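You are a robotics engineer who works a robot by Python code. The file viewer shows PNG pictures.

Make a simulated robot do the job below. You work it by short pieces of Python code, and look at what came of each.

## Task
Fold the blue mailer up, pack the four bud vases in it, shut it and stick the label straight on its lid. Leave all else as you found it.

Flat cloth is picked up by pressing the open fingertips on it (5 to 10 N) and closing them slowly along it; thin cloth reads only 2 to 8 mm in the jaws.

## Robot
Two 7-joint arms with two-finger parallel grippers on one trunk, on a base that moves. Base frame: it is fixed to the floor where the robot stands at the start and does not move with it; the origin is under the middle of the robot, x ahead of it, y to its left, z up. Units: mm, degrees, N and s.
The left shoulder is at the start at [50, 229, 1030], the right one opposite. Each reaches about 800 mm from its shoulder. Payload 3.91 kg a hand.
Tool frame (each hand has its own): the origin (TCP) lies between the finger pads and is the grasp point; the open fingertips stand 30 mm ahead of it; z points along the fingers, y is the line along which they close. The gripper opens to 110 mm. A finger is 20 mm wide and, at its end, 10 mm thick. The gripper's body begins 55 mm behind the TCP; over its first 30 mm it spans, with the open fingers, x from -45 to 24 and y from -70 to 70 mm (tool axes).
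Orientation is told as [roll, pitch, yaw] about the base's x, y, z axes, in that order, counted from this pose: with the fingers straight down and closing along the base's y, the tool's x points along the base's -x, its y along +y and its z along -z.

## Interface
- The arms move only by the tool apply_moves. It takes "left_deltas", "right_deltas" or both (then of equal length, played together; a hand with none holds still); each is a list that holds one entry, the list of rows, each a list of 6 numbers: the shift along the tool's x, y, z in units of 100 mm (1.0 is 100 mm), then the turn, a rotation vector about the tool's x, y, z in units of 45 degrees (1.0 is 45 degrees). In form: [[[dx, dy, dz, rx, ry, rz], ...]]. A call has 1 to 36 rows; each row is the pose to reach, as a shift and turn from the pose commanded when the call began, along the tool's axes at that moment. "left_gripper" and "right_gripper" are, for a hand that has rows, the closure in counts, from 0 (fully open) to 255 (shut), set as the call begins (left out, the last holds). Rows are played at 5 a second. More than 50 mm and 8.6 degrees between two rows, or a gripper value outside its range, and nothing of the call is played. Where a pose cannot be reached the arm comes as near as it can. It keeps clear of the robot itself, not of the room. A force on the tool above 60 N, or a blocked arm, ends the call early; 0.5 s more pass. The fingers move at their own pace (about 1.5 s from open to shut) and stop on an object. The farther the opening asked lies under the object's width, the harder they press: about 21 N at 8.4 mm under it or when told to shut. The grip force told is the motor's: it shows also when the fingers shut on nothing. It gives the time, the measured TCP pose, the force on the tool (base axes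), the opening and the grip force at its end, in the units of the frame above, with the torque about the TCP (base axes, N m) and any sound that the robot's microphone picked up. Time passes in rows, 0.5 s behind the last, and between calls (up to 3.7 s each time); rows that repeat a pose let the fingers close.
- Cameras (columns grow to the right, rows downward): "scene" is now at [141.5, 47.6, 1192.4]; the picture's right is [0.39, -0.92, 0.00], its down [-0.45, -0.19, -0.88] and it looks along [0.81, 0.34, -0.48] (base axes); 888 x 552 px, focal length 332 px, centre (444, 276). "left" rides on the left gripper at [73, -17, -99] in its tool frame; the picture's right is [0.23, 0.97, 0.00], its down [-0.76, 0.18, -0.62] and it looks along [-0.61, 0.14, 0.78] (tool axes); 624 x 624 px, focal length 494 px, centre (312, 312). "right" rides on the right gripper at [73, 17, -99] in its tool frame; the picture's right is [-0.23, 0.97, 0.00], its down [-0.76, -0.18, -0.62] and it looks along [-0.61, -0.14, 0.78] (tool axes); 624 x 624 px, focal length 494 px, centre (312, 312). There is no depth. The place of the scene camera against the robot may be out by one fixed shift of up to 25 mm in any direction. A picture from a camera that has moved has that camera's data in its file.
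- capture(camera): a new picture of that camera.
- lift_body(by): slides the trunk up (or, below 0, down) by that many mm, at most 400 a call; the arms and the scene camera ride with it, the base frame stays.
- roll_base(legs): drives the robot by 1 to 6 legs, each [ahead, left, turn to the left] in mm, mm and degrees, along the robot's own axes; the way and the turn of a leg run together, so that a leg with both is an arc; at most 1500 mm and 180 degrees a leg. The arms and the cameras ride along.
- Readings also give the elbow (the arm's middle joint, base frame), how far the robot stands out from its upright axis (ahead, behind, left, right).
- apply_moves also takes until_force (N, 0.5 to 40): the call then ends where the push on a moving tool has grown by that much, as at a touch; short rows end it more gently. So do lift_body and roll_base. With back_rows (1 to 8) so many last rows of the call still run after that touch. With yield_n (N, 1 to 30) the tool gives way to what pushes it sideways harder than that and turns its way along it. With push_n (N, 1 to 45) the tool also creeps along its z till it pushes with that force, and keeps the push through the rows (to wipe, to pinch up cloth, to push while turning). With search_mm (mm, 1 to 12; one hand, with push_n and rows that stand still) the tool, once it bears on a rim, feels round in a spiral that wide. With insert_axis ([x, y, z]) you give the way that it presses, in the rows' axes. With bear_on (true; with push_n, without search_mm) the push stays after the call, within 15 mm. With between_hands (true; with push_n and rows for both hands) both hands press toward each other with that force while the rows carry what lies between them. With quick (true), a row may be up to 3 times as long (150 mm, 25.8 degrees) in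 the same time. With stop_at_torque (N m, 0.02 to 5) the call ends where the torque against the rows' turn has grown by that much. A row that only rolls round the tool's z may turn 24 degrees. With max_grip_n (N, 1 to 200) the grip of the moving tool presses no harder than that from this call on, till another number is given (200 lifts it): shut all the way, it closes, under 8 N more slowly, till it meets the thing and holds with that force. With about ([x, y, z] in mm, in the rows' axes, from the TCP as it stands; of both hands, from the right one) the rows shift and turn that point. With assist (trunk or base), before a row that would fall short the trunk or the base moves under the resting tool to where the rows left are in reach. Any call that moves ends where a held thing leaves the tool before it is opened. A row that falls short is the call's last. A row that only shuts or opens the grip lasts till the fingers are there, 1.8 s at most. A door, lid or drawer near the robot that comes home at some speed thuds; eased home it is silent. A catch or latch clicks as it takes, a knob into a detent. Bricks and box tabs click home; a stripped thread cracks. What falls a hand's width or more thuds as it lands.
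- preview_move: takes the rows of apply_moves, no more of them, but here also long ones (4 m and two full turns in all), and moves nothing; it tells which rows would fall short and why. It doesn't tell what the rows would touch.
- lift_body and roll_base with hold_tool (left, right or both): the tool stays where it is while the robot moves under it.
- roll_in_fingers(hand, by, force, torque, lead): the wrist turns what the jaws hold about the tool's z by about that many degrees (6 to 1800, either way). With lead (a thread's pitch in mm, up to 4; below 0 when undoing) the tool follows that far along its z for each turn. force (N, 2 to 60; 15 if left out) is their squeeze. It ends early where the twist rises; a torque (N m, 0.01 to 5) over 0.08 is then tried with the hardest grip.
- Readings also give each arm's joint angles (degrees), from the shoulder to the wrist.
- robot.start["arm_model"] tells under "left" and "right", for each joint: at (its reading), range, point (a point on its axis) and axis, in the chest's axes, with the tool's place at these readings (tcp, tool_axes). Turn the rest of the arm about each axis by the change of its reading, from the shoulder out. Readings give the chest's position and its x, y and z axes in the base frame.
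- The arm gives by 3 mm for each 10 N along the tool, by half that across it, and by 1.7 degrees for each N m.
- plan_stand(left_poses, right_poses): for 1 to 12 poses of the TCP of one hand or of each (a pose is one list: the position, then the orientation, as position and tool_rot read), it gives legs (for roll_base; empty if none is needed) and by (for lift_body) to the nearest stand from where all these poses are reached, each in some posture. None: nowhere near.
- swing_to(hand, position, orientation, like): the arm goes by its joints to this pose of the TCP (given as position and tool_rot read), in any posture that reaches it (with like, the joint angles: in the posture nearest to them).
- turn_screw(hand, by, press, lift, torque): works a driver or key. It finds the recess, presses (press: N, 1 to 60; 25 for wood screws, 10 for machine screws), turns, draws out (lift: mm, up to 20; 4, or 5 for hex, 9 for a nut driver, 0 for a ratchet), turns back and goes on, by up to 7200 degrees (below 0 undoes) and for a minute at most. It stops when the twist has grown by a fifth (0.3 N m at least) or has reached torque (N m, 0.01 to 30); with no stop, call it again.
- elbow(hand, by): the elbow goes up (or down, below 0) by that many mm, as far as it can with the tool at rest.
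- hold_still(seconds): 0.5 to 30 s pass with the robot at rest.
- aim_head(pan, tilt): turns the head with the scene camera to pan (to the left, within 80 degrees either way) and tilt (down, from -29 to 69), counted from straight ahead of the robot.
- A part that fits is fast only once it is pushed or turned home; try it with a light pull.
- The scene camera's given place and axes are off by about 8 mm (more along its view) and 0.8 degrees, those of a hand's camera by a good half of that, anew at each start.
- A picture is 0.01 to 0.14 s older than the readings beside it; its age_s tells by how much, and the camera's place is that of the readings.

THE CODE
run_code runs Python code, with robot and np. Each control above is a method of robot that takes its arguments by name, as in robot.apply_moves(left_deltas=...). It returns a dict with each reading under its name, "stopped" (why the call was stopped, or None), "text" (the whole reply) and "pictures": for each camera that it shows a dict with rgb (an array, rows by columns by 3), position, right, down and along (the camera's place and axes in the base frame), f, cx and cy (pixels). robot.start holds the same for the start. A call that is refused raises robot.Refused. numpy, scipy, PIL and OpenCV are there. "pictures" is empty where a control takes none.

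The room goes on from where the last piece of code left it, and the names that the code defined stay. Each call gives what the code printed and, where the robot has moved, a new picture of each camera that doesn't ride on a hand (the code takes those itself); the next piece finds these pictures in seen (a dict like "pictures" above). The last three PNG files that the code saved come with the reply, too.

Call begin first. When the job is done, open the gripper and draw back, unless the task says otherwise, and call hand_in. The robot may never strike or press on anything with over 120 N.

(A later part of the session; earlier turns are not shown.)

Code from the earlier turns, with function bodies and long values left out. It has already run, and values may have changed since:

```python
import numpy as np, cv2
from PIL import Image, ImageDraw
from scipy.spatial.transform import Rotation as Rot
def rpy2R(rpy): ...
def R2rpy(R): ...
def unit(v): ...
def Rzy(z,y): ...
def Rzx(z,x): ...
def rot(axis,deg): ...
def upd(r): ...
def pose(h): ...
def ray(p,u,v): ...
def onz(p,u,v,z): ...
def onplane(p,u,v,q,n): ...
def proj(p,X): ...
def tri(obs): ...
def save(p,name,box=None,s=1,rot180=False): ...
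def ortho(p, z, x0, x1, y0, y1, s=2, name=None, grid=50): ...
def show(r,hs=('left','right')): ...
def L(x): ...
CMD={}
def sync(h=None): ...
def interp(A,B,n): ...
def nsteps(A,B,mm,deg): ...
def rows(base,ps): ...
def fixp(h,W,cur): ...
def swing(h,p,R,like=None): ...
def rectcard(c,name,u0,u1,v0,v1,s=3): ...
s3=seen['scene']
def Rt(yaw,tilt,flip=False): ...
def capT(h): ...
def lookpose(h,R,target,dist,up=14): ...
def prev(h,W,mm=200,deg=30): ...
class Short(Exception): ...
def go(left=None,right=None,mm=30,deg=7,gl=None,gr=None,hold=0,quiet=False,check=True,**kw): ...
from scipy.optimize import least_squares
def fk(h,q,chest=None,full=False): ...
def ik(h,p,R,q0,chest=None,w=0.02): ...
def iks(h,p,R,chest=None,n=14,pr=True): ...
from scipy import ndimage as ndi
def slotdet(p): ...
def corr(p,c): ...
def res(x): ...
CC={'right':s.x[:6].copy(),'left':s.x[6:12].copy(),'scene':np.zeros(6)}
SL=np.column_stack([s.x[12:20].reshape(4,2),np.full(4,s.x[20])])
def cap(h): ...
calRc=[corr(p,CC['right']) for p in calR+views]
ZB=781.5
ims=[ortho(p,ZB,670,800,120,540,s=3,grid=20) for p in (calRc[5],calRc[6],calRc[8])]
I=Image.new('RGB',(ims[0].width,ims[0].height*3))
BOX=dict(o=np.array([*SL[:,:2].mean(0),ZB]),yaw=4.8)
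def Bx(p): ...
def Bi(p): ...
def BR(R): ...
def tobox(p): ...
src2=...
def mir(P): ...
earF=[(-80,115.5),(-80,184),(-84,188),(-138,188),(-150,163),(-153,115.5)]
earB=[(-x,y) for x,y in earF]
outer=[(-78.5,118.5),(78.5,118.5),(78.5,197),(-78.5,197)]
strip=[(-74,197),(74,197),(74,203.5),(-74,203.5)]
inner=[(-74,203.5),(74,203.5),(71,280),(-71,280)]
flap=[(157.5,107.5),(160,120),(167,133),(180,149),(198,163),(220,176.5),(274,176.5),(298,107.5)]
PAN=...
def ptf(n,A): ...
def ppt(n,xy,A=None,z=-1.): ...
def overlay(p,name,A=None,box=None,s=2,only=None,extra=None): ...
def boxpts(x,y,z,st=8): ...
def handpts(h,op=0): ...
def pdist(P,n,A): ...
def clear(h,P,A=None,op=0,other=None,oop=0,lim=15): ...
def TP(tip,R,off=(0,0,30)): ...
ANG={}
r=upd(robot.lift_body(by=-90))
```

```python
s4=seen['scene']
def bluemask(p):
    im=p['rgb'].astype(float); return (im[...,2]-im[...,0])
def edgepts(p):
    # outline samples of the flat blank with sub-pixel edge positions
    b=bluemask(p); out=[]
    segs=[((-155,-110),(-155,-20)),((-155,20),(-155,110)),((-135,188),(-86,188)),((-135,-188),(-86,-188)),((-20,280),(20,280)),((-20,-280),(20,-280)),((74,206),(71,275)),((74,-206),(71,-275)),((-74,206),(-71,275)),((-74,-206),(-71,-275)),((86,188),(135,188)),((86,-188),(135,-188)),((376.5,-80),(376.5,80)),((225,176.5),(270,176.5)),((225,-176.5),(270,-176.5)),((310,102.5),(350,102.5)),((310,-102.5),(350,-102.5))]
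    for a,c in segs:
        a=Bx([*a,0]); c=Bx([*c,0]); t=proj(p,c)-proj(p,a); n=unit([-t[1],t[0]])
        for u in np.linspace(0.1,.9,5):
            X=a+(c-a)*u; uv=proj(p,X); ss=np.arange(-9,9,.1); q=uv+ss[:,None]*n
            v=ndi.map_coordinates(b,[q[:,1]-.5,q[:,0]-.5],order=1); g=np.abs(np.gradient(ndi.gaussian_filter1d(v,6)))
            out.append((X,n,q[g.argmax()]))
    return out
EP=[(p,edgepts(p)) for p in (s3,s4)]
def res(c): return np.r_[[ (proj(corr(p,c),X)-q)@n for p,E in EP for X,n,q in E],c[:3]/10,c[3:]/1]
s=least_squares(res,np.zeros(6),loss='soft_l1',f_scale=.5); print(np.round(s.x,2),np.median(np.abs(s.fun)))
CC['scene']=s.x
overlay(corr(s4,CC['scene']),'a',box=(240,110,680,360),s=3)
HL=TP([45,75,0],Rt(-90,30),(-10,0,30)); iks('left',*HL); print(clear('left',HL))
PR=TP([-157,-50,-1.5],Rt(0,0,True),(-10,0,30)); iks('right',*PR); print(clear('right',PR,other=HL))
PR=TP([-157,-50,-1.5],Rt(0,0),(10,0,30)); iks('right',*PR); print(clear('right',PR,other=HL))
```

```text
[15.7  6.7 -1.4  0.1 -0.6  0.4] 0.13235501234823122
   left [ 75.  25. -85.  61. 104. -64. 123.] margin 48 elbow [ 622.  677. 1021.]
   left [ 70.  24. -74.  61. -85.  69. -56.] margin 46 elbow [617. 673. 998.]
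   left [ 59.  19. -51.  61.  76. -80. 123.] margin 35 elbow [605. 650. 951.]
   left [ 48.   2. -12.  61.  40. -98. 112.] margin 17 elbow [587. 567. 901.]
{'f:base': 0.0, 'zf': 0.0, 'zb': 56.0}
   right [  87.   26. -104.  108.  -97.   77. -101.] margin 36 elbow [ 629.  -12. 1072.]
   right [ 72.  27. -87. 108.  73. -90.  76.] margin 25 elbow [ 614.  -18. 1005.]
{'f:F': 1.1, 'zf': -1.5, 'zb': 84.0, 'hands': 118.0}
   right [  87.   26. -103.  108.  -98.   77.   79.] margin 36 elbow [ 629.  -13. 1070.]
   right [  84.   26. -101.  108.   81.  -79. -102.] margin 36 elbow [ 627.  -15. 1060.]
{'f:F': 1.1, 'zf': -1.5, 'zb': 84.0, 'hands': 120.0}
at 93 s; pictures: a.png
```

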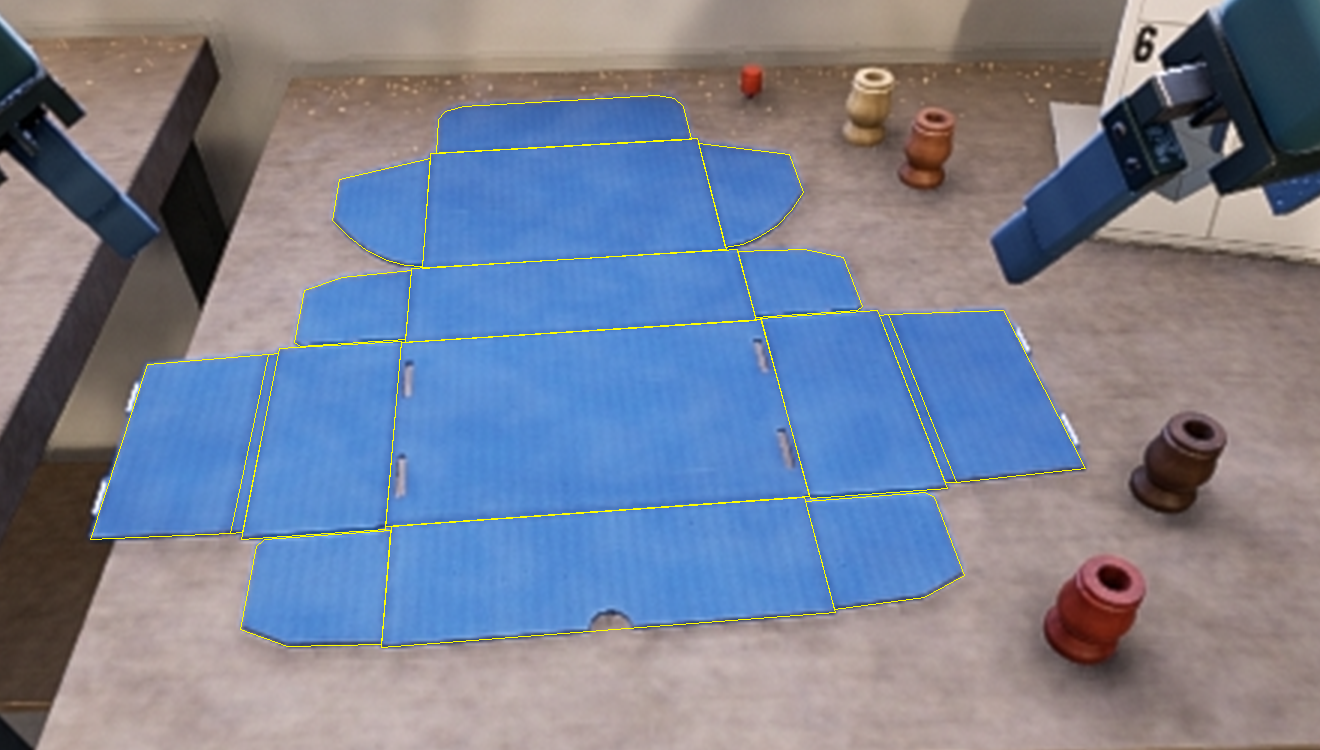

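```python
def up(P,d): return (P[0]+np.array([0,0,d]),P[1])
def sc(name='s',A=None,box=(200,60,700,400),s=2.6,**k):
    p=cap('scene'); overlay(p,name,A,box=box,s=s,**k); return p
def tipB(h,off=(0,0,30)):
    p,R=pose(h); return Bi(p+R@np.array(off,float))
def press(h,n,rows_=6,**k):
    r=upd(robot.apply_moves(**{h+'_deltas':[[[0,0,0,0,0,0]]*rows_]},push_n=n,bear_on=True,**k)); sync(h); show(r,[h]); return r
HL=TP([45,75,0],Rt(-90,25),(-10,0,30))
go(left=[up(HL,60),up(HL,8)],right=[up(TP([-170,-50,0],Rt(0,0),(10,0,30)),100),up(TP([-170,-50,0],Rt(0,0),(10,0,30)),10)],gr=255,hold=2)
go(left=[up(HL,-6)],mm=2,until_force=4); print(tipB('left',(-10,0,30)))
r=press('left',12); print(r['text'].split('\n')[-3:]); print(tipB('left',(-10,0,30)))
go(right=[up(CMD['right'],-18)],mm=1.5,until_force=3); print(tipB('right',(10,0,30)))
show(robot.hold_still(seconds=1))
```

```text
t 95.9 stopped: None
  left [881.8, 420.7, 820.0] [0.1, 25.1, 94.9] F [-0.3, 0.7, -0.5] open 0.0 16.1 q [70.8, 21.9, -71.5, 60.8, -91.3, 74.7, -52.0]
  right [668.2, 273.2, 821.3] [0.2, -0.3, -175.2] F [0.4, 0.0, 0.6] open 0.0 17.1 q [73.1, 27.9, -85.7, 111.5, -104.9, 92.2, 78.0]
  >> ["stopped in row 5 (left hand): the force on the tool changed by as much as was asked; the commanded pose now lies on the row's line, as far along as the tool got"]
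t 97.5 stopped: stopped in row 5 (left hand): the force on the tool changed by as much as was asked; the commanded pose now lies on the row's line, as far along as the tool got
  left [883.2, 419.9, 814.9] [0.1, 25.1, 94.9] F [0.2, 0.3, 0.1] open 0.0 16.8 q [70.5, 21.7, -71.6, 60.3, -91.4, 74.2, -52.3]
[46.1 74.2  2. ]
t 98.8 stopped: None
  left [881.4, 419.5, 814.7] [-0.3, 25.0, 94.8] F [-0.2, 4.5, 9.7] open 0.0 16.3 q [70.4, 21.6, -71.7, 60.3, -91.6, 73.9, -52.1]
['chest position: [290.6, 334.3, 1084.9]', 'chest axes: [[1.0, -0.0001, 0.0011], [0.0001, 1.0, -0.0002], [-0.0011, 0.0002, 1.0]]', 'head pan, tilt: [0.1, 50.0]']
[44.5 74.   1.8]
  >> ["stopped in row 10 (right hand): the force on the tool changed by as much as was asked; the commanded pose now lies on the row's line, as far along as the tool got"]
t 101.4 stopped: stopped in row 10 (right hand): the force on the tool changed by as much as was asked; the commanded pose now lies on the row's line, as far along as the tool got
  right [667.5, 272.2, 810.6] [0.1, -0.2, -175.2] F [-0.6, -0.8, 3.1] open 0.0 16.3 q [72.1, 27.8, -86.5, 111.0, -106.3, 91.2, 77.7]
[-171.3  -51.3   -0.9]
t 102.4 stopped: None
  left [881.4, 419.5, 814.7] [-0.2, 25.1, 94.8] F [0.4, 4.3, 11.4] open 0.0 16.2 q [70.4, 21.6, -71.7, 60.3, -91.6, 73.9, -52.2]
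  right [667.5, 272.2, 810.6] [0.1, -0.2, -175.2] F [0.6, -1.2, 0.7] open 0.0 16.6 q [72.1, 27.8, -86.5, 111.0, -106.3, 91.2, 77.6]
at 102 s; pictures: scene
```

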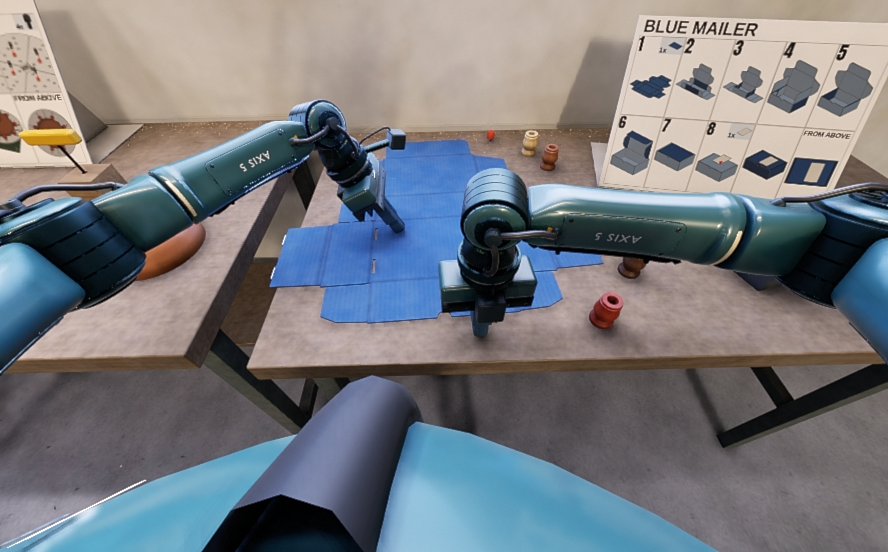

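```python
def shift(h,d):
    p,R=CMD[h]; return (p+rot([0,0,1],BOX['yaw'])@np.array(d,float),R)
go(right=[shift('right',[10,0,0.3])],mm=3,hold=2); print(tipB('right',(10,0,30)))
go(right=[shift('right',[10,0,0])],mm=1,until_force=3); print(tipB('right',(10,0,30)))
show(upd(robot.hold_still(seconds=1)))
c=cap('right'); overlay(c,'a',box=(100,50,524,400),s=3)
```

```text
t 103.8 stopped: None
  right [678.3, 272.4, 809.9] [0.2, -0.2, -175.2] F [1.5, 1.0, 0.1] open 0.0 16.8 q [72.4, 27.3, -86.2, 108.7, -106.0, 91.0, 76.0]
[-160.5  -52.1   -1.6]
  >> ["stopped in row 9 (right hand): the force on the tool changed by as much as was asked; the commanded pose now lies on the row's line, as far along as the tool got"]
t 106.1 stopped: stopped in row 9 (right hand): the force on the tool changed by as much as was asked; the commanded pose now lies on the row's line, as far along as the tool got
  right [684.3, 274.1, 809.9] [0.2, -0.2, -175.1] F [-1.5, -1.8, 1.3] open 0.0 16.4 q [72.5, 26.9, -86.1, 107.3, -105.8, 90.9, 74.9]
[-154.4  -50.9   -1.6]
t 107.1 stopped: None
  left [881.4, 419.4, 814.7] [-0.2, 25.1, 94.8] F [0.0, 4.7, 10.7] open 0.0 16.2 q [70.4, 21.6, -71.7, 60.3, -91.6, 73.8, -52.2]
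  right [684.4, 274.1, 810.3] [0.2, -0.3, -175.2] F [-2.0, -1.5, -0.6] open 0.0 16.1 q [72.6, 26.9, -86.0, 107.3, -105.7, 91.0, 74.9]
at 107 s; pictures: scene, a.png
```

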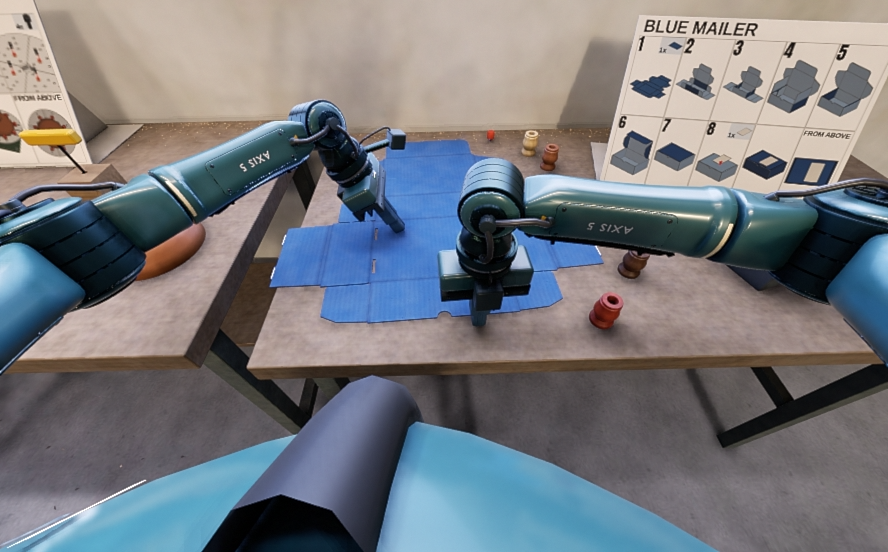

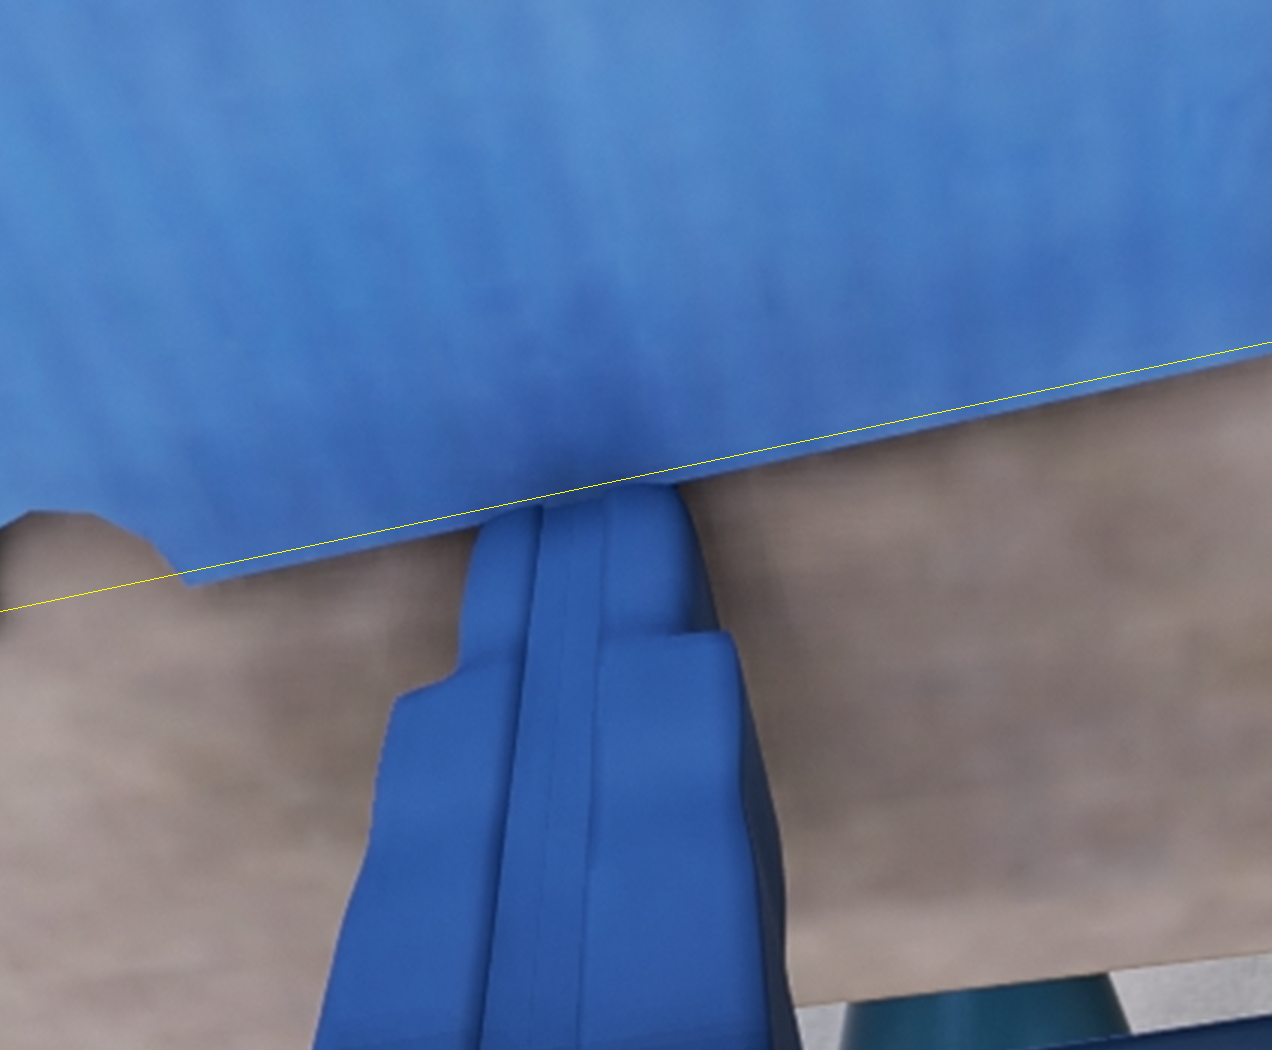

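```python
go(right=[shift('right',[1.2,0,0])],hold=3)
p0,Rr=CMD['right']; M=rot([0,0,1],BOX['yaw'])
W=[(p0+M@np.array([78*(1-np.cos(np.radians(a))),0,78*np.sin(np.radians(a))]),Rr) for a in np.arange(1.5,15.1,1.5)]
go(right=W,hold=3); print(tipB('right',(10,0,30)))
c=cap('right'); overlay(c,'a',A={'F':15},box=(100,50,524,400),s=3)
```

```text
t 107.9 stopped: None
  right [686.7, 273.5, 810.0] [0.2, -0.4, -175.3] F [-2.8, -2.6, 0.9] open 0.0 16.6 q [72.6, 26.9, -86.1, 107.1, -105.6, 91.0, 74.7]
t 111.2 stopped: None
  right [690.1, 272.9, 830.1] [0.1, -0.2, -175.1] F [0.3, 0.4, 0.2] open 0.0 16.2 q [74.4, 26.8, -84.5, 107.5, -103.6, 92.8, 74.8]
[-148.7  -52.5   18.6]
at 111 s; pictures: scene, a.png
```

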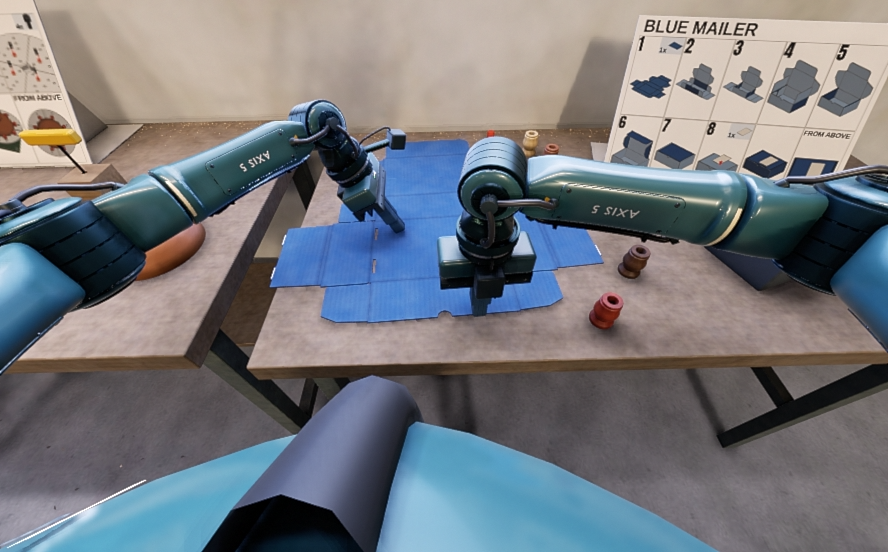

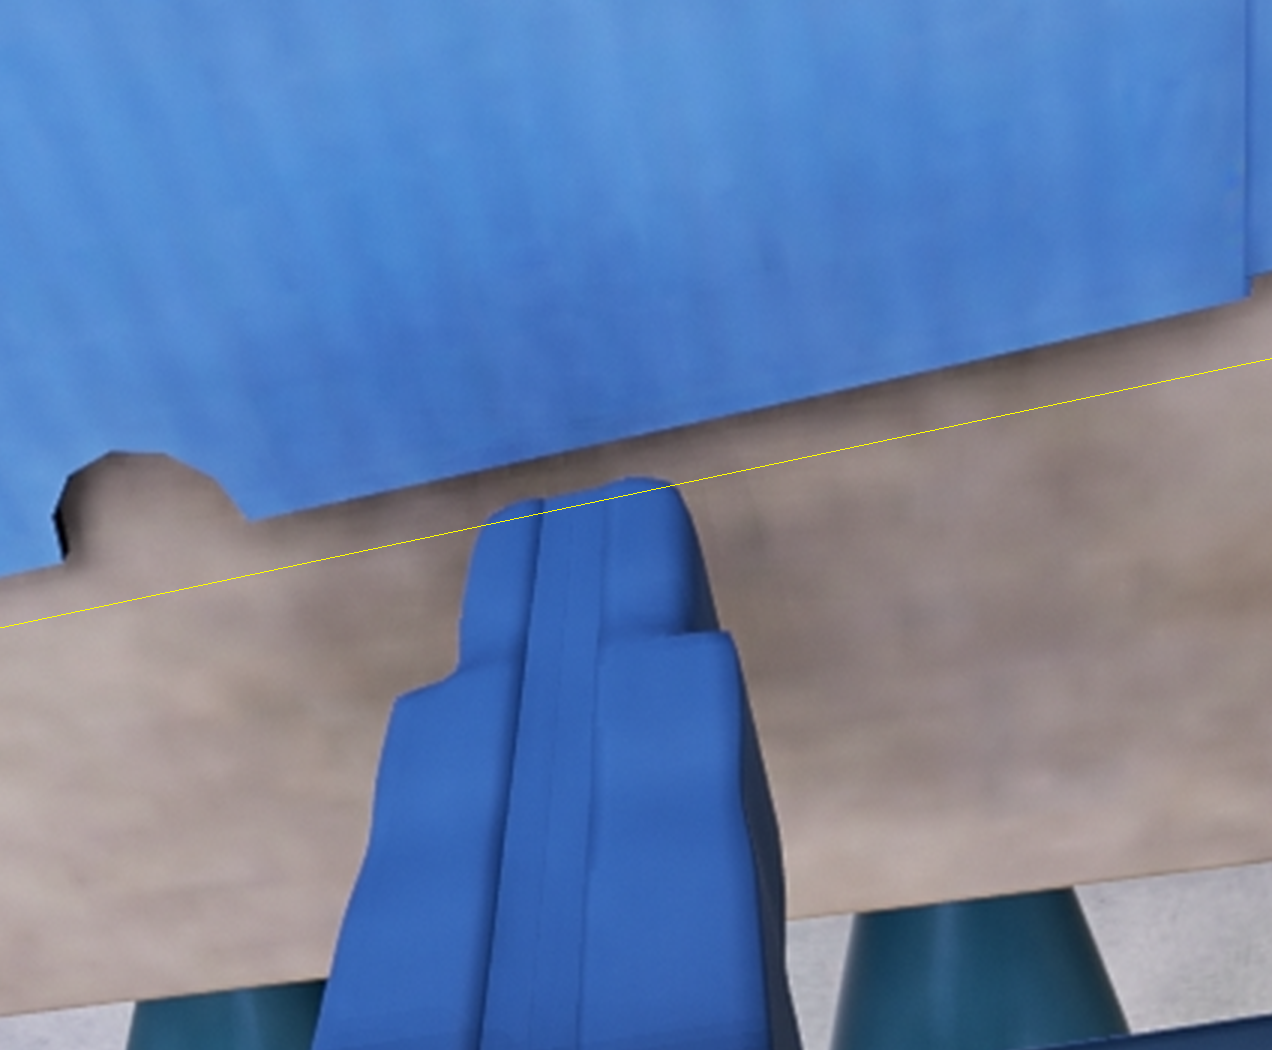

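```python
go(right=[TP([-162,70,15],Rt(0,0),(10,0,30)),TP([-162,70,4],Rt(0,0),(10,0,30))],hold=2)
go(right=[up(CMD['right'],-10)],mm=1,until_force=3); print(tipB('right',(10,0,30)))
go(right=[shift('right',[14,0,0])],mm=1,until_force=8); print(tipB('right',(10,0,30)))
show(upd(robot.hold_still(seconds=1)))
p0,Rr=CMD['right']
for aa in ([0.7,1.5],[2.2,3],[4,5,6]):
    W=[(p0+M@np.array([0.8+78*(1-np.cos(np.radians(a))),0,78*np.sin(np.radians(a))]),Rr) for a in aa]
    go(right=W,hold=3); print(tipB('right',(10,0,30)))
c=cap('right'); overlay(c,'a',A={'F':6},box=(100,50,524,400),s=3)
```

```text
t 112.9 stopped: None
  right [667.9, 394.8, 814.9] [0.2, -0.2, -175.1] F [-0.1, 0.2, -0.4] open 0.0 16.6 q [73.2, 5.5, -86.9, 94.4, -106.3, 92.8, 83.2]
  >> ["stopped in row 8 (right hand): the force on the tool changed by as much as was asked; the commanded pose now lies on the row's line, as far along as the tool got"]
t 115.0 stopped: stopped in row 8 (right hand): the force on the tool changed by as much as was asked; the commanded pose now lies on the row's line, as far along as the tool got
  right [667.4, 394.0, 810.2] [0.2, -0.2, -175.1] F [0.5, 0.0, 0.2] open 0.0 16.4 q [72.8, 5.5, -87.4, 94.0, -106.8, 92.2, 82.9]
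[-161.2   70.    -1.3]
  >> ["stopped in row 12 (right hand): the force on the tool changed by as much as was asked; the commanded pose now lies on the row's line, as far along as the tool got"]
t 117.9 stopped: stopped in row 12 (right hand): the force on the tool changed by as much as was asked; the commanded pose now lies on the row's line, as far along as the tool got
  right [675.4, 392.3, 810.2] [0.2, -0.7, -175.2] F [-1.1, -1.2, 1.7] open 0.0 16.0 q [73.0, 5.4, -87.1, 92.1, -106.2, 92.1, 81.1]
[-153.6   67.7   -1.4]
t 118.9 stopped: None
  left [881.8, 419.0, 814.7] [-0.4, 25.1, 94.8] F [1.1, 5.1, 10.3] open 0.0 16.5 q [70.4, 21.6, -71.7, 60.3, -91.6, 73.7, -52.2]
  right [675.1, 392.3, 810.1] [0.3, -0.1, -175.0] F [-2.3, 0.4, 1.1] open 0.0 15.6 q [73.0, 5.4, -87.3, 92.5, -106.7, 92.0, 81.5]
t 119.9 stopped: None
  right [676.8, 394.1, 810.9] [0.2, -0.2, -175.0] F [-4.5, -0.1, -2.0] open 0.0 16.4 q [73.2, 5.4, -87.1, 92.4, -106.4, 92.2, 81.3]
[-151.8   69.4   -0.6]
t 121.0 stopped: None
  right [676.1, 393.9, 814.3] [0.2, -0.1, -175.2] F [-2.3, -0.2, 0.1] open 0.0 16.1 q [73.4, 5.4, -87.0, 92.6, -106.3, 92.3, 81.6]
[-152.5   69.2    2.8]
t 122.3 stopped: None
  right [677.4, 393.5, 817.8] [-0.2, 0.1, -175.1] F [0.7, -0.2, 0.1] open 0.0 16.9 q [73.7, 5.6, -86.5, 93.0, -106.1, 92.4, 81.6]
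[-151.1   68.9    6.3]
at 122 s; pictures: scene, a.png
```

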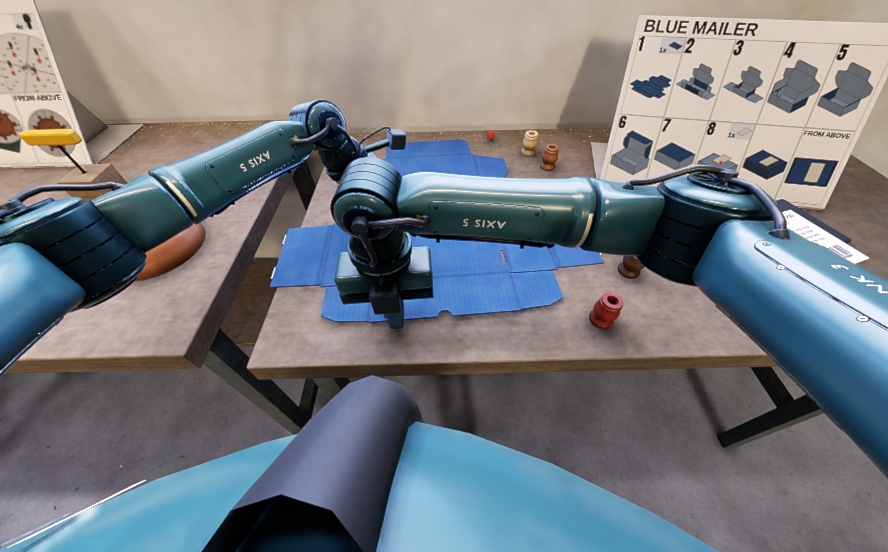

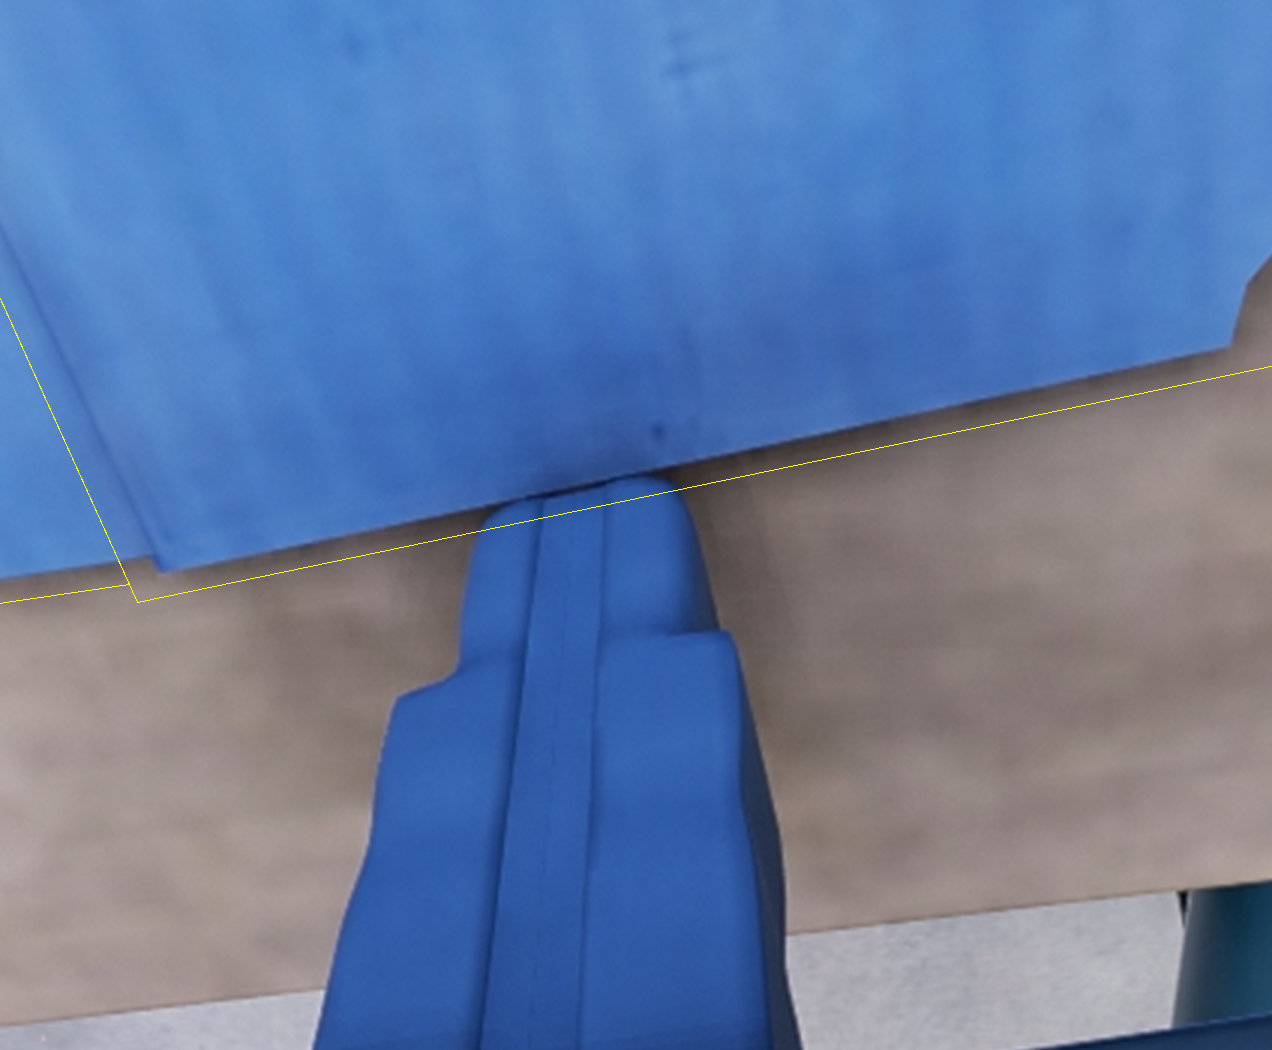

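```python
go(right=[TP([-161,70,8],Rt(0,0),(10,0,30)),TP([-161,70,3],Rt(0,0),(10,0,30))],hold=2)
go(right=[up(CMD['right'],-10)],mm=1,until_force=3); print(tipB('right',(10,0,30)))
go(right=[shift('right',[14,0,0])],mm=1,until_force=6); print(tipB('right',(10,0,30)))
p0,Rr=CMD['right']
go(right=[shift('right',[2,0,0])],hold=1)
W=[(p0+M@np.array([2+0.3*78*np.sin(np.radians(a))+78*(1-np.cos(np.radians(a))),0,78*np.sin(np.radians(a))]),Rr) for a in np.arange(1.5,15.1,1.5)]
go(right=W,hold=1); print(tipB('right',(10,0,30)))
c=cap('right'); overlay(c,'a',A={'F':15},box=(100,50,524,400),s=3)
```

```text
t 123.2 stopped: None
  right [667.1, 395.2, 813.5] [-0.2, 0.5, -175.2] F [-0.1, 0.5, 0.7] open 0.0 16.4 q [73.1, 5.6, -87.3, 94.8, -107.1, 92.1, 83.5]
  >> ["stopped in row 6 (right hand): the force on the tool changed by as much as was asked; the commanded pose now lies on the row's line, as far along as the tool got"]
t 125.0 stopped: stopped in row 6 (right hand): the force on the tool changed by as much as was asked; the commanded pose now lies on the row's line, as far along as the tool got
  right [668.5, 395.6, 810.4] [-0.2, 0.5, -175.2] F [0.1, 0.6, 0.1] open 0.0 16.5 q [72.9, 5.6, -87.5, 94.5, -107.5, 91.8, 83.4]
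[-159.6   71.7   -1. ]
  >> ["stopped in row 12 (right hand): the force on the tool changed by as much as was asked; the commanded pose now lies on the row's line, as far along as the tool got"]
t 127.8 stopped: stopped in row 12 (right hand): the force on the tool changed by as much as was asked; the commanded pose now lies on the row's line, as far along as the tool got
  right [676.1, 397.5, 810.5] [-0.1, 0.2, -175.2] F [-0.6, -0.2, 0.1] open 0.0 15.9 q [73.0, 5.1, -87.3, 92.4, -106.9, 91.6, 81.7]
[-152.    72.9   -1. ]
t 128.3 stopped: None
  right [676.0, 397.6, 810.4] [-0.1, 0.4, -175.0] F [-2.2, -0.4, -0.1] open 0.0 16.4 q [73.1, 5.1, -87.4, 92.6, -107.2, 91.6, 81.8]
t 130.6 stopped: None
  right [686.2, 397.4, 831.4] [-0.1, 0.7, -175.1] F [-0.1, -0.9, 0.1] open 0.0 16.7 q [75.1, 4.9, -85.7, 91.6, -105.4, 93.1, 80.7]
[-141.7   72.    20. ]
at 131 s; pictures: scene, a.png
```

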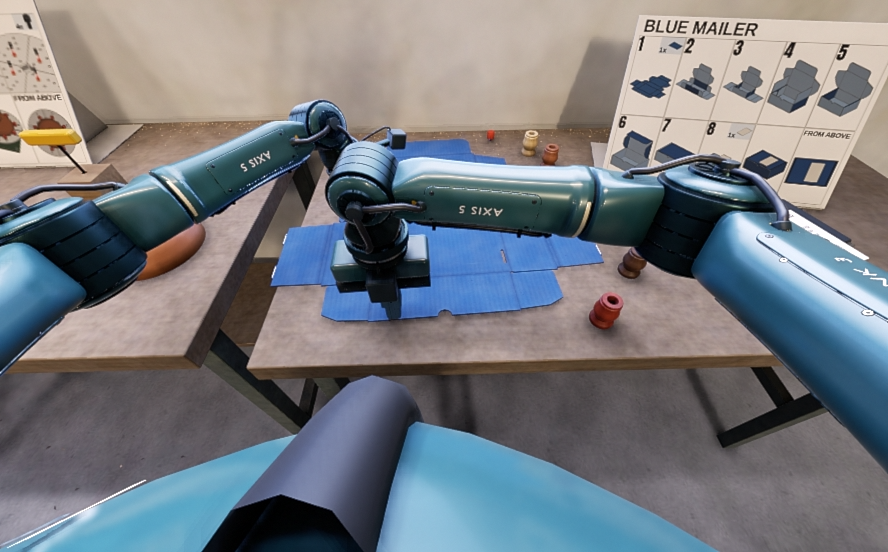

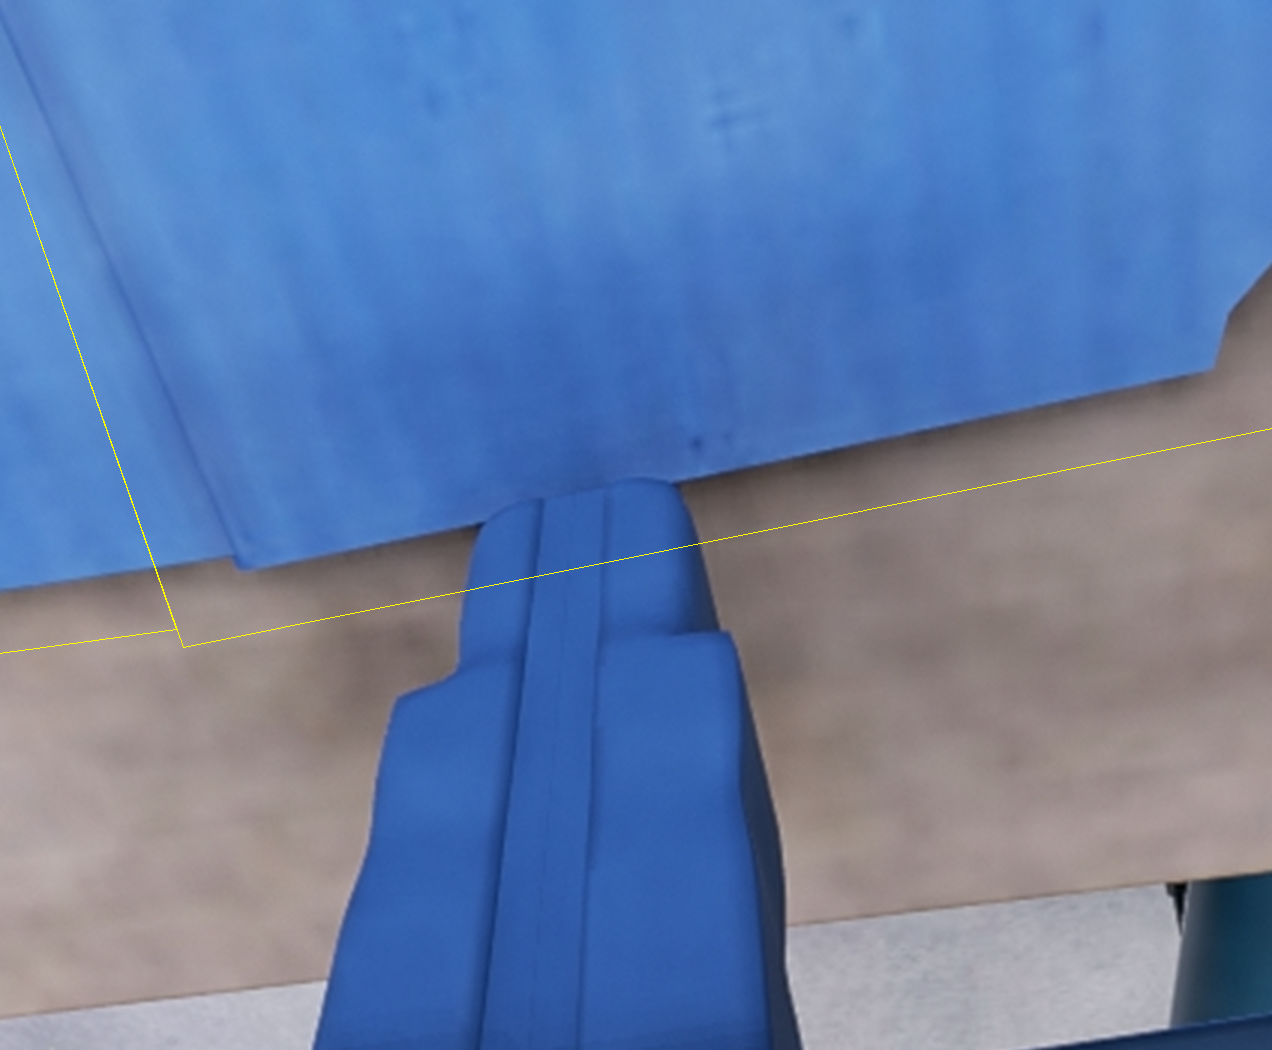

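```python
go(right=[up(CMD['right'],60)],left=[up(CMD['left'],60)])
go(right=[lookpose('right',Rt(0,45),[735,60,800],330)],left=[lookpose('left',Rt(0,50),[730,600,780],360)],gr=0,gl=0,hold=4)
va=cap('right'); la=cap('left'); sa=cap('scene')
go(right=[lookpose('right',Rt(60,65),[735,60,800],330)],left=[lookpose('left',Rt(-30,45),[730,620,780],360)],hold=3)
vb=cap('right'); lb=cap('left')
Image.fromarray(np.vstack([np.hstack([va['rgb'][:440],vb['rgb'][:440]]),np.hstack([la['rgb'][:440],lb['rgb'][:440]])])).save('a.png')
```

```text
t 131.5 stopped: None
  left [881.5, 416.2, 866.2] [0.1, 25.1, 94.8] F [0.0, -0.3, 0.5] open 0.0 16.3 q [75.0, 22.5, -70.5, 63.4, -89.9, 78.7, -48.5]
  right [685.8, 397.5, 891.6] [-0.1, 0.7, -175.1] F [-0.7, -1.6, 0.3] open 0.0 17.1 q [80.6, 4.4, -80.7, 92.9, -99.7, 98.7, 82.0]
  !! err left [ 0.1 -3.3 -8.5] 0.4
Traceback (most recent call last):
  File "code27", line 3, in <module>
    go(right=[lookpose('right',Rt(0,45),[735,60,800],330)],left=[lookpose('left',Rt(0,50),[730,600,780],360)],gr=0,gl=0,hold=4)
    ~~^^^^^^^^^^^^^^^^^^^^^^^^^^^^^^^^^^^^^^^^^^^^^^^^^^^^^^^^^^^^^^^^^^^^^^^^^^^^^^^^^^^^^^^^^^^^^^^^^^^^^^^^^^^^^^^^^^^^^^^^^
  File "code13", line 19, in go
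    if 'short' in t or 'out of reach' in t: raise Short(t)
                                            ^^^^^^^^^^^^^^
Short: left hand would fall short: row 10, 11, 12, 13, 14, 15, 16, 17 (row 10: joint 4 at its end (1 is at the shoulder); short by 23.0 mm and 5.0 degrees; the last pose is in reach with the trunk moved by -200.0 mm; with assist the robot looks for a place from which the rows are in reach)
right hand would fall short: row 9, 10, 11, 12, 13, 14, 15, 16, 17 (row 9: joint 4 at its end (1 is at the shoulder); short by 16.0 mm and 2.0 degrees; the last pose is in reach with the trunk moved by -150.0 mm; with assist the robot looks for a place from which the rows are in reach)
at 131 s; pictures: scene
```

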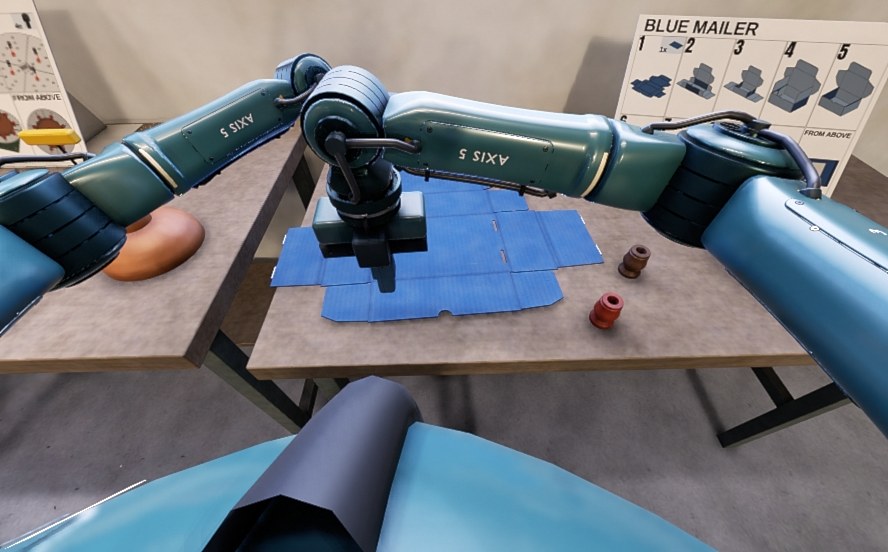

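```python
sync()
go(right=[lookpose('right',Rt(45,25),[735,60,800],330)],left=[lookpose('left',Rt(-45,25),[730,600,780],380)],gr=0,gl=0,hold=4)
va=cap('right'); la=cap('left'); sa=cap('scene')
go(right=[lookpose('right',Rt(85,55),[735,60,800],330)],left=[lookpose('left',Rt(-80,45),[730,620,780],380)],hold=3)
vb=cap('right'); lb=cap('left')
Image.fromarray(np.vstack([np.hstack([va['rgb'][:440],vb['rgb'][:440]]),np.hstack([la['rgb'][:440],lb['rgb'][:440]])])).save('a.png')
```

```text
t 135.2 stopped: None
  left [722.0, 636.8, 1039.4] [0.0, 25.1, 134.8] F [0.5, -0.5, 0.4] open 110.1 0.3 q [81.5, 73.2, -55.8, 112.9, -79.9, 89.9, -4.0]
  right [721.9, 26.0, 1005.6] [-0.2, 25.5, -135.2] F [0.5, 0.4, 0.4] open 110.1 0.0 q [77.4, 76.3, -57.9, 114.8, -81.4, 84.0, -5.7]
  !! err right [-1.5 -2.8 -2.3] 0.5
t 137.8 stopped: None
  left [730.8, 739.7, 1012.5] [0.1, 45.0, 100.1] F [0.3, -0.5, -0.6] open 110.1 0.0 q [69.1, 79.1, -53.5, 83.7, -52.3, 92.2, -70.3]
  right [735.3, -70.8, 962.5] [-0.3, 55.5, -95.5] F [-0.4, 0.0, 0.5] open 110.1 0.1 q [62.0, 76.8, -57.4, 75.8, -41.9, 90.3, -85.7]
  !! err right [-2.1  0.  -2.5] 0.6
at 138 s; pictures: scene, a.png
```

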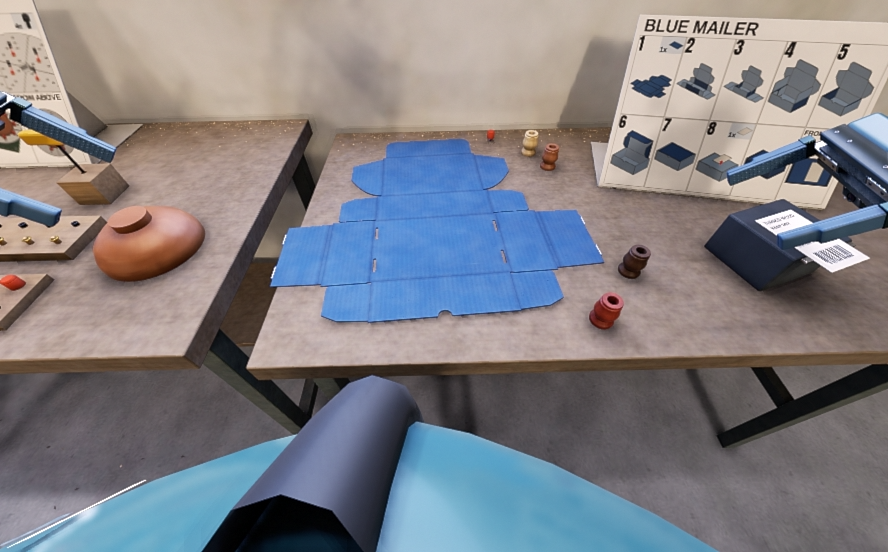

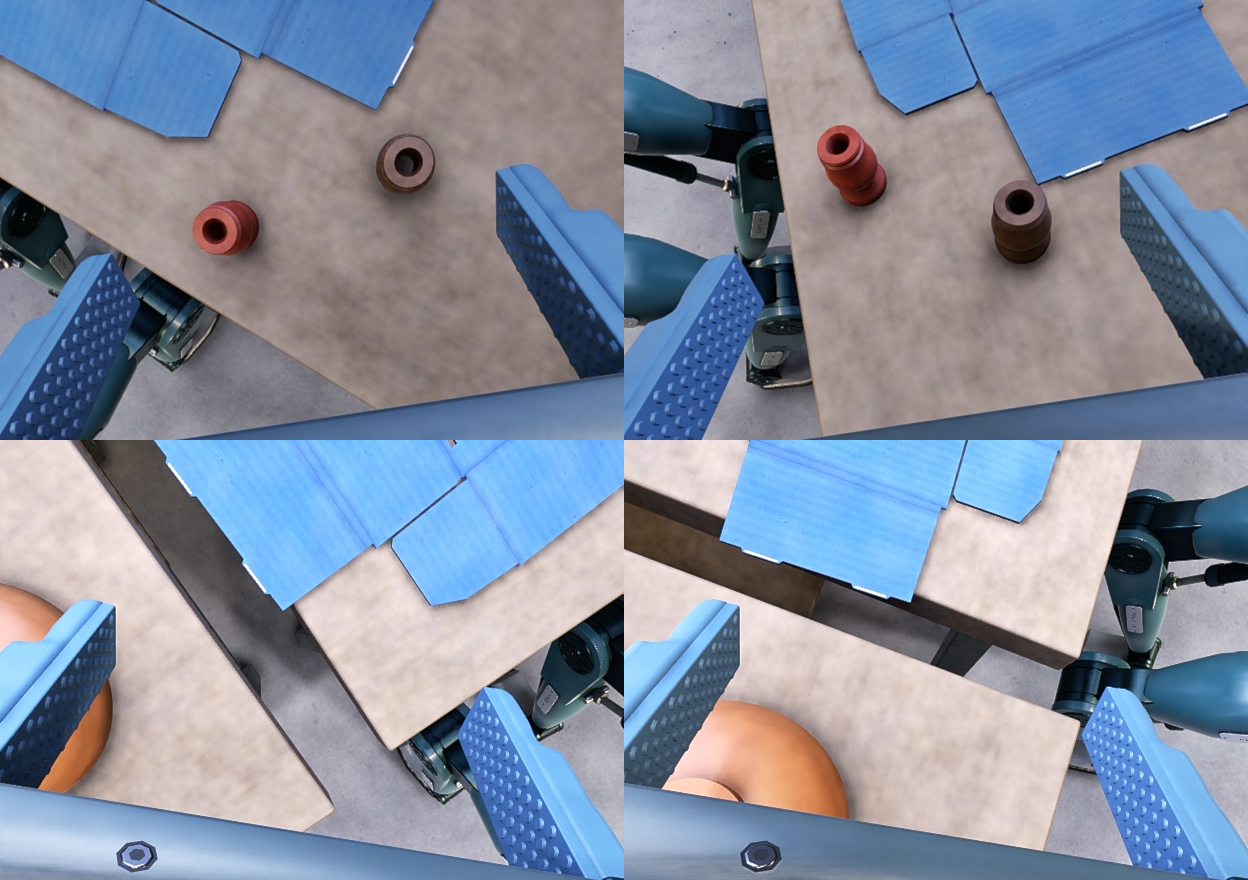

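```python
print('own corner',tri([(la,389,750-440),(lb,1081-624,655-440),(sa,247,368)]))
print('neigh corner',tri([(la,334,812-440),(lb,1079-624,719-440),(sa,182,357)]))
print('red top',tri([(va,215,229),(vb,838-624,145)]))
print('brown top',tri([(va,409,161),(vb,1020-624,202)]))
for p,uv in [(va,(0,180)),(va,(376,408)),(vb,(753-624,0)),(vb,(822-624,435)),(la,(624,593-440)),(la,(389,310)),(la,(296,604-440)),(lb,(0,479-440)),(sa,(340,133)),(sa,(610,129))]: print(onz(p,*uv,780))
print('neigh edge',onz(la,72,0,820),onz(lb,0,550-440,820))
print('far vases',onz(sa,550,166,780),onz(sa,530,152,780),onz(sa,490,140,780))
save(vb,'a',(170,100,470,290),4)
for uv in [(992-624,215),(1051-624,215),(1000-624,198),(1041-624,198)]: print(onz(vb,*uv,820))
print(robot.hold_still(seconds=.5)['stands out'])
```

```text
own corner (array([612.3, 594.8, 779. ]), [3.2, 3.2, 1.4])
neigh corner (array([610.3, 657.7, 818.3]), [3.1, 4.8, 2.4])
red top (array([684.5,  93.4, 826.3]), [0.2, 0.2])
brown top (array([779.5,  18. , 828.9]), [0.1, 0.1])
[617.2 254.7 780. ]
[627.6 -65.  780. ]
[620.9 303.2 780. ]
[628.  -71.3 780. ]
[616.6 376.  780. ]
[613.1 598.1 780. ]
[749.8 599.4 780. ]
[971.5 603.4 780. ]
[1269.2  601.2  780. ]
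[1274.1 -110.2  780. ]
neigh edge [900.8 663.9 820. ] [927.6 663.7 820. ]
far vases [1101.1   82.   780. ] [1163.4  117.7  780. ] [1223.5  209.2  780. ]
[763.5  19.9 820. ]
[794.4   9.6 820. ]
[770.5  28.9 820. ]
[792.2  21.4 820. ]
[514.0, 295.0, 594.0, 611.0]
at 138 s; pictures: scene, a.png
```

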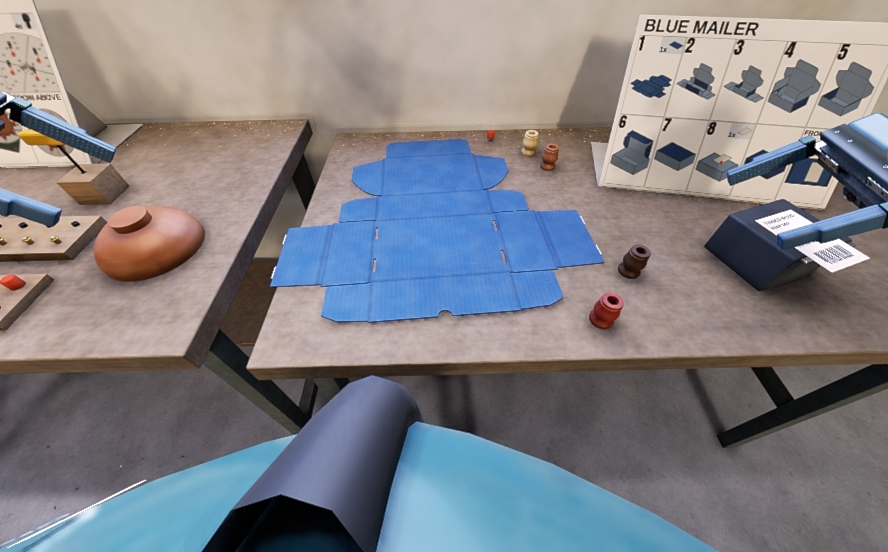

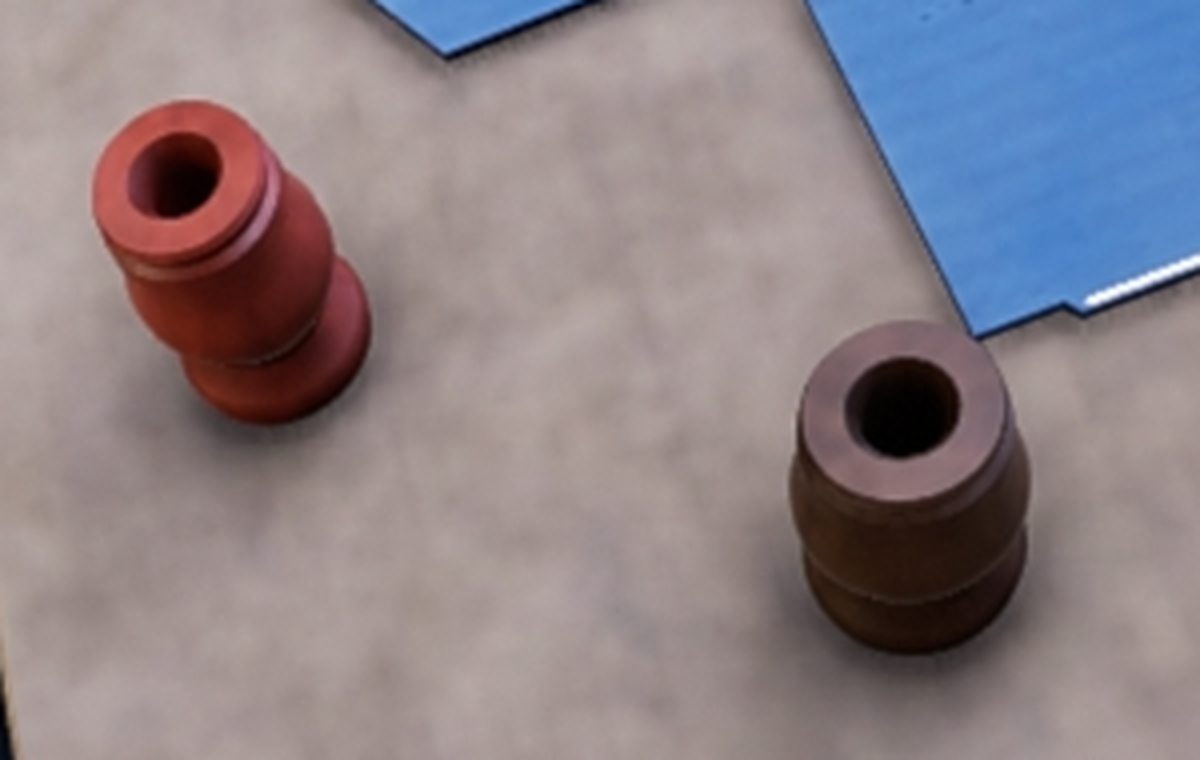

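```python
sync()
def grip(h,c,n=1,**k):
    r=upd(robot.apply_moves(**{h+'_deltas':[[[0,0,0,0,0,0]]*n],h+'_gripper':int(c)},**k)); show(r,[h]); 
    if r['stopped']: print(r['text'])
    return r
def cnt(op): return int(round(255*(1-op/110)))
def servo(h,P,tol=1.0,n=2,**k):
    """go to P and trim away the rest error"""
    go(**{h:[P]},hold=2,quiet=True,**k)
    for i in range(n):
        p,R=pose(h); e=P[0]-p; ea=np.degrees(Rot.from_matrix(R.T@P[1]).magnitude())
        if np.linalg.norm(e)<tol and ea<0.6: break
        sync(h); go(**{h:[P]},hold=2,quiet=True)
    print(' servo',h,pose(h)[0]-P[0])
Rv=Rt(45,0)
go(right=[(np.array([684.5,93.4,900.]),Rv)],left=[(np.array([760,560,1020.]),Rt(-60,20))],gr=cnt(70))
servo('right',(np.array([684.5,93.4,875.]),Rv))
c=cap('right'); overlay(c,'a',box=(100,0,524,400),s=2.5,extra=[[684.5,93.4,827.5],[684.5,93.4,780]])
```

```text
t 140.8 stopped: None
  left [760.0, 557.0, 1019.3] [0.0, 19.7, 119.8] F [-0.7, -0.3, 0.3] open 110.1 0.1 q [84.2, 55.4, -61.8, 104.5, -83.4, 94.1, -10.4]
  right [685.0, 91.3, 900.5] [0.4, -0.2, -135.0] F [0.4, -0.1, -0.4] open 70.0 0.0 q [74.8, 59.0, -71.6, 119.3, -94.6, 98.7, 13.7]
  !! err left [ 0.  -3.  -0.7] 0.4
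  !! err right [-2.1 -2.1 -0.5] 0.4
 servo right [-2.1 -2.1 -0.5]
at 143 s; pictures: scene, a.png
```

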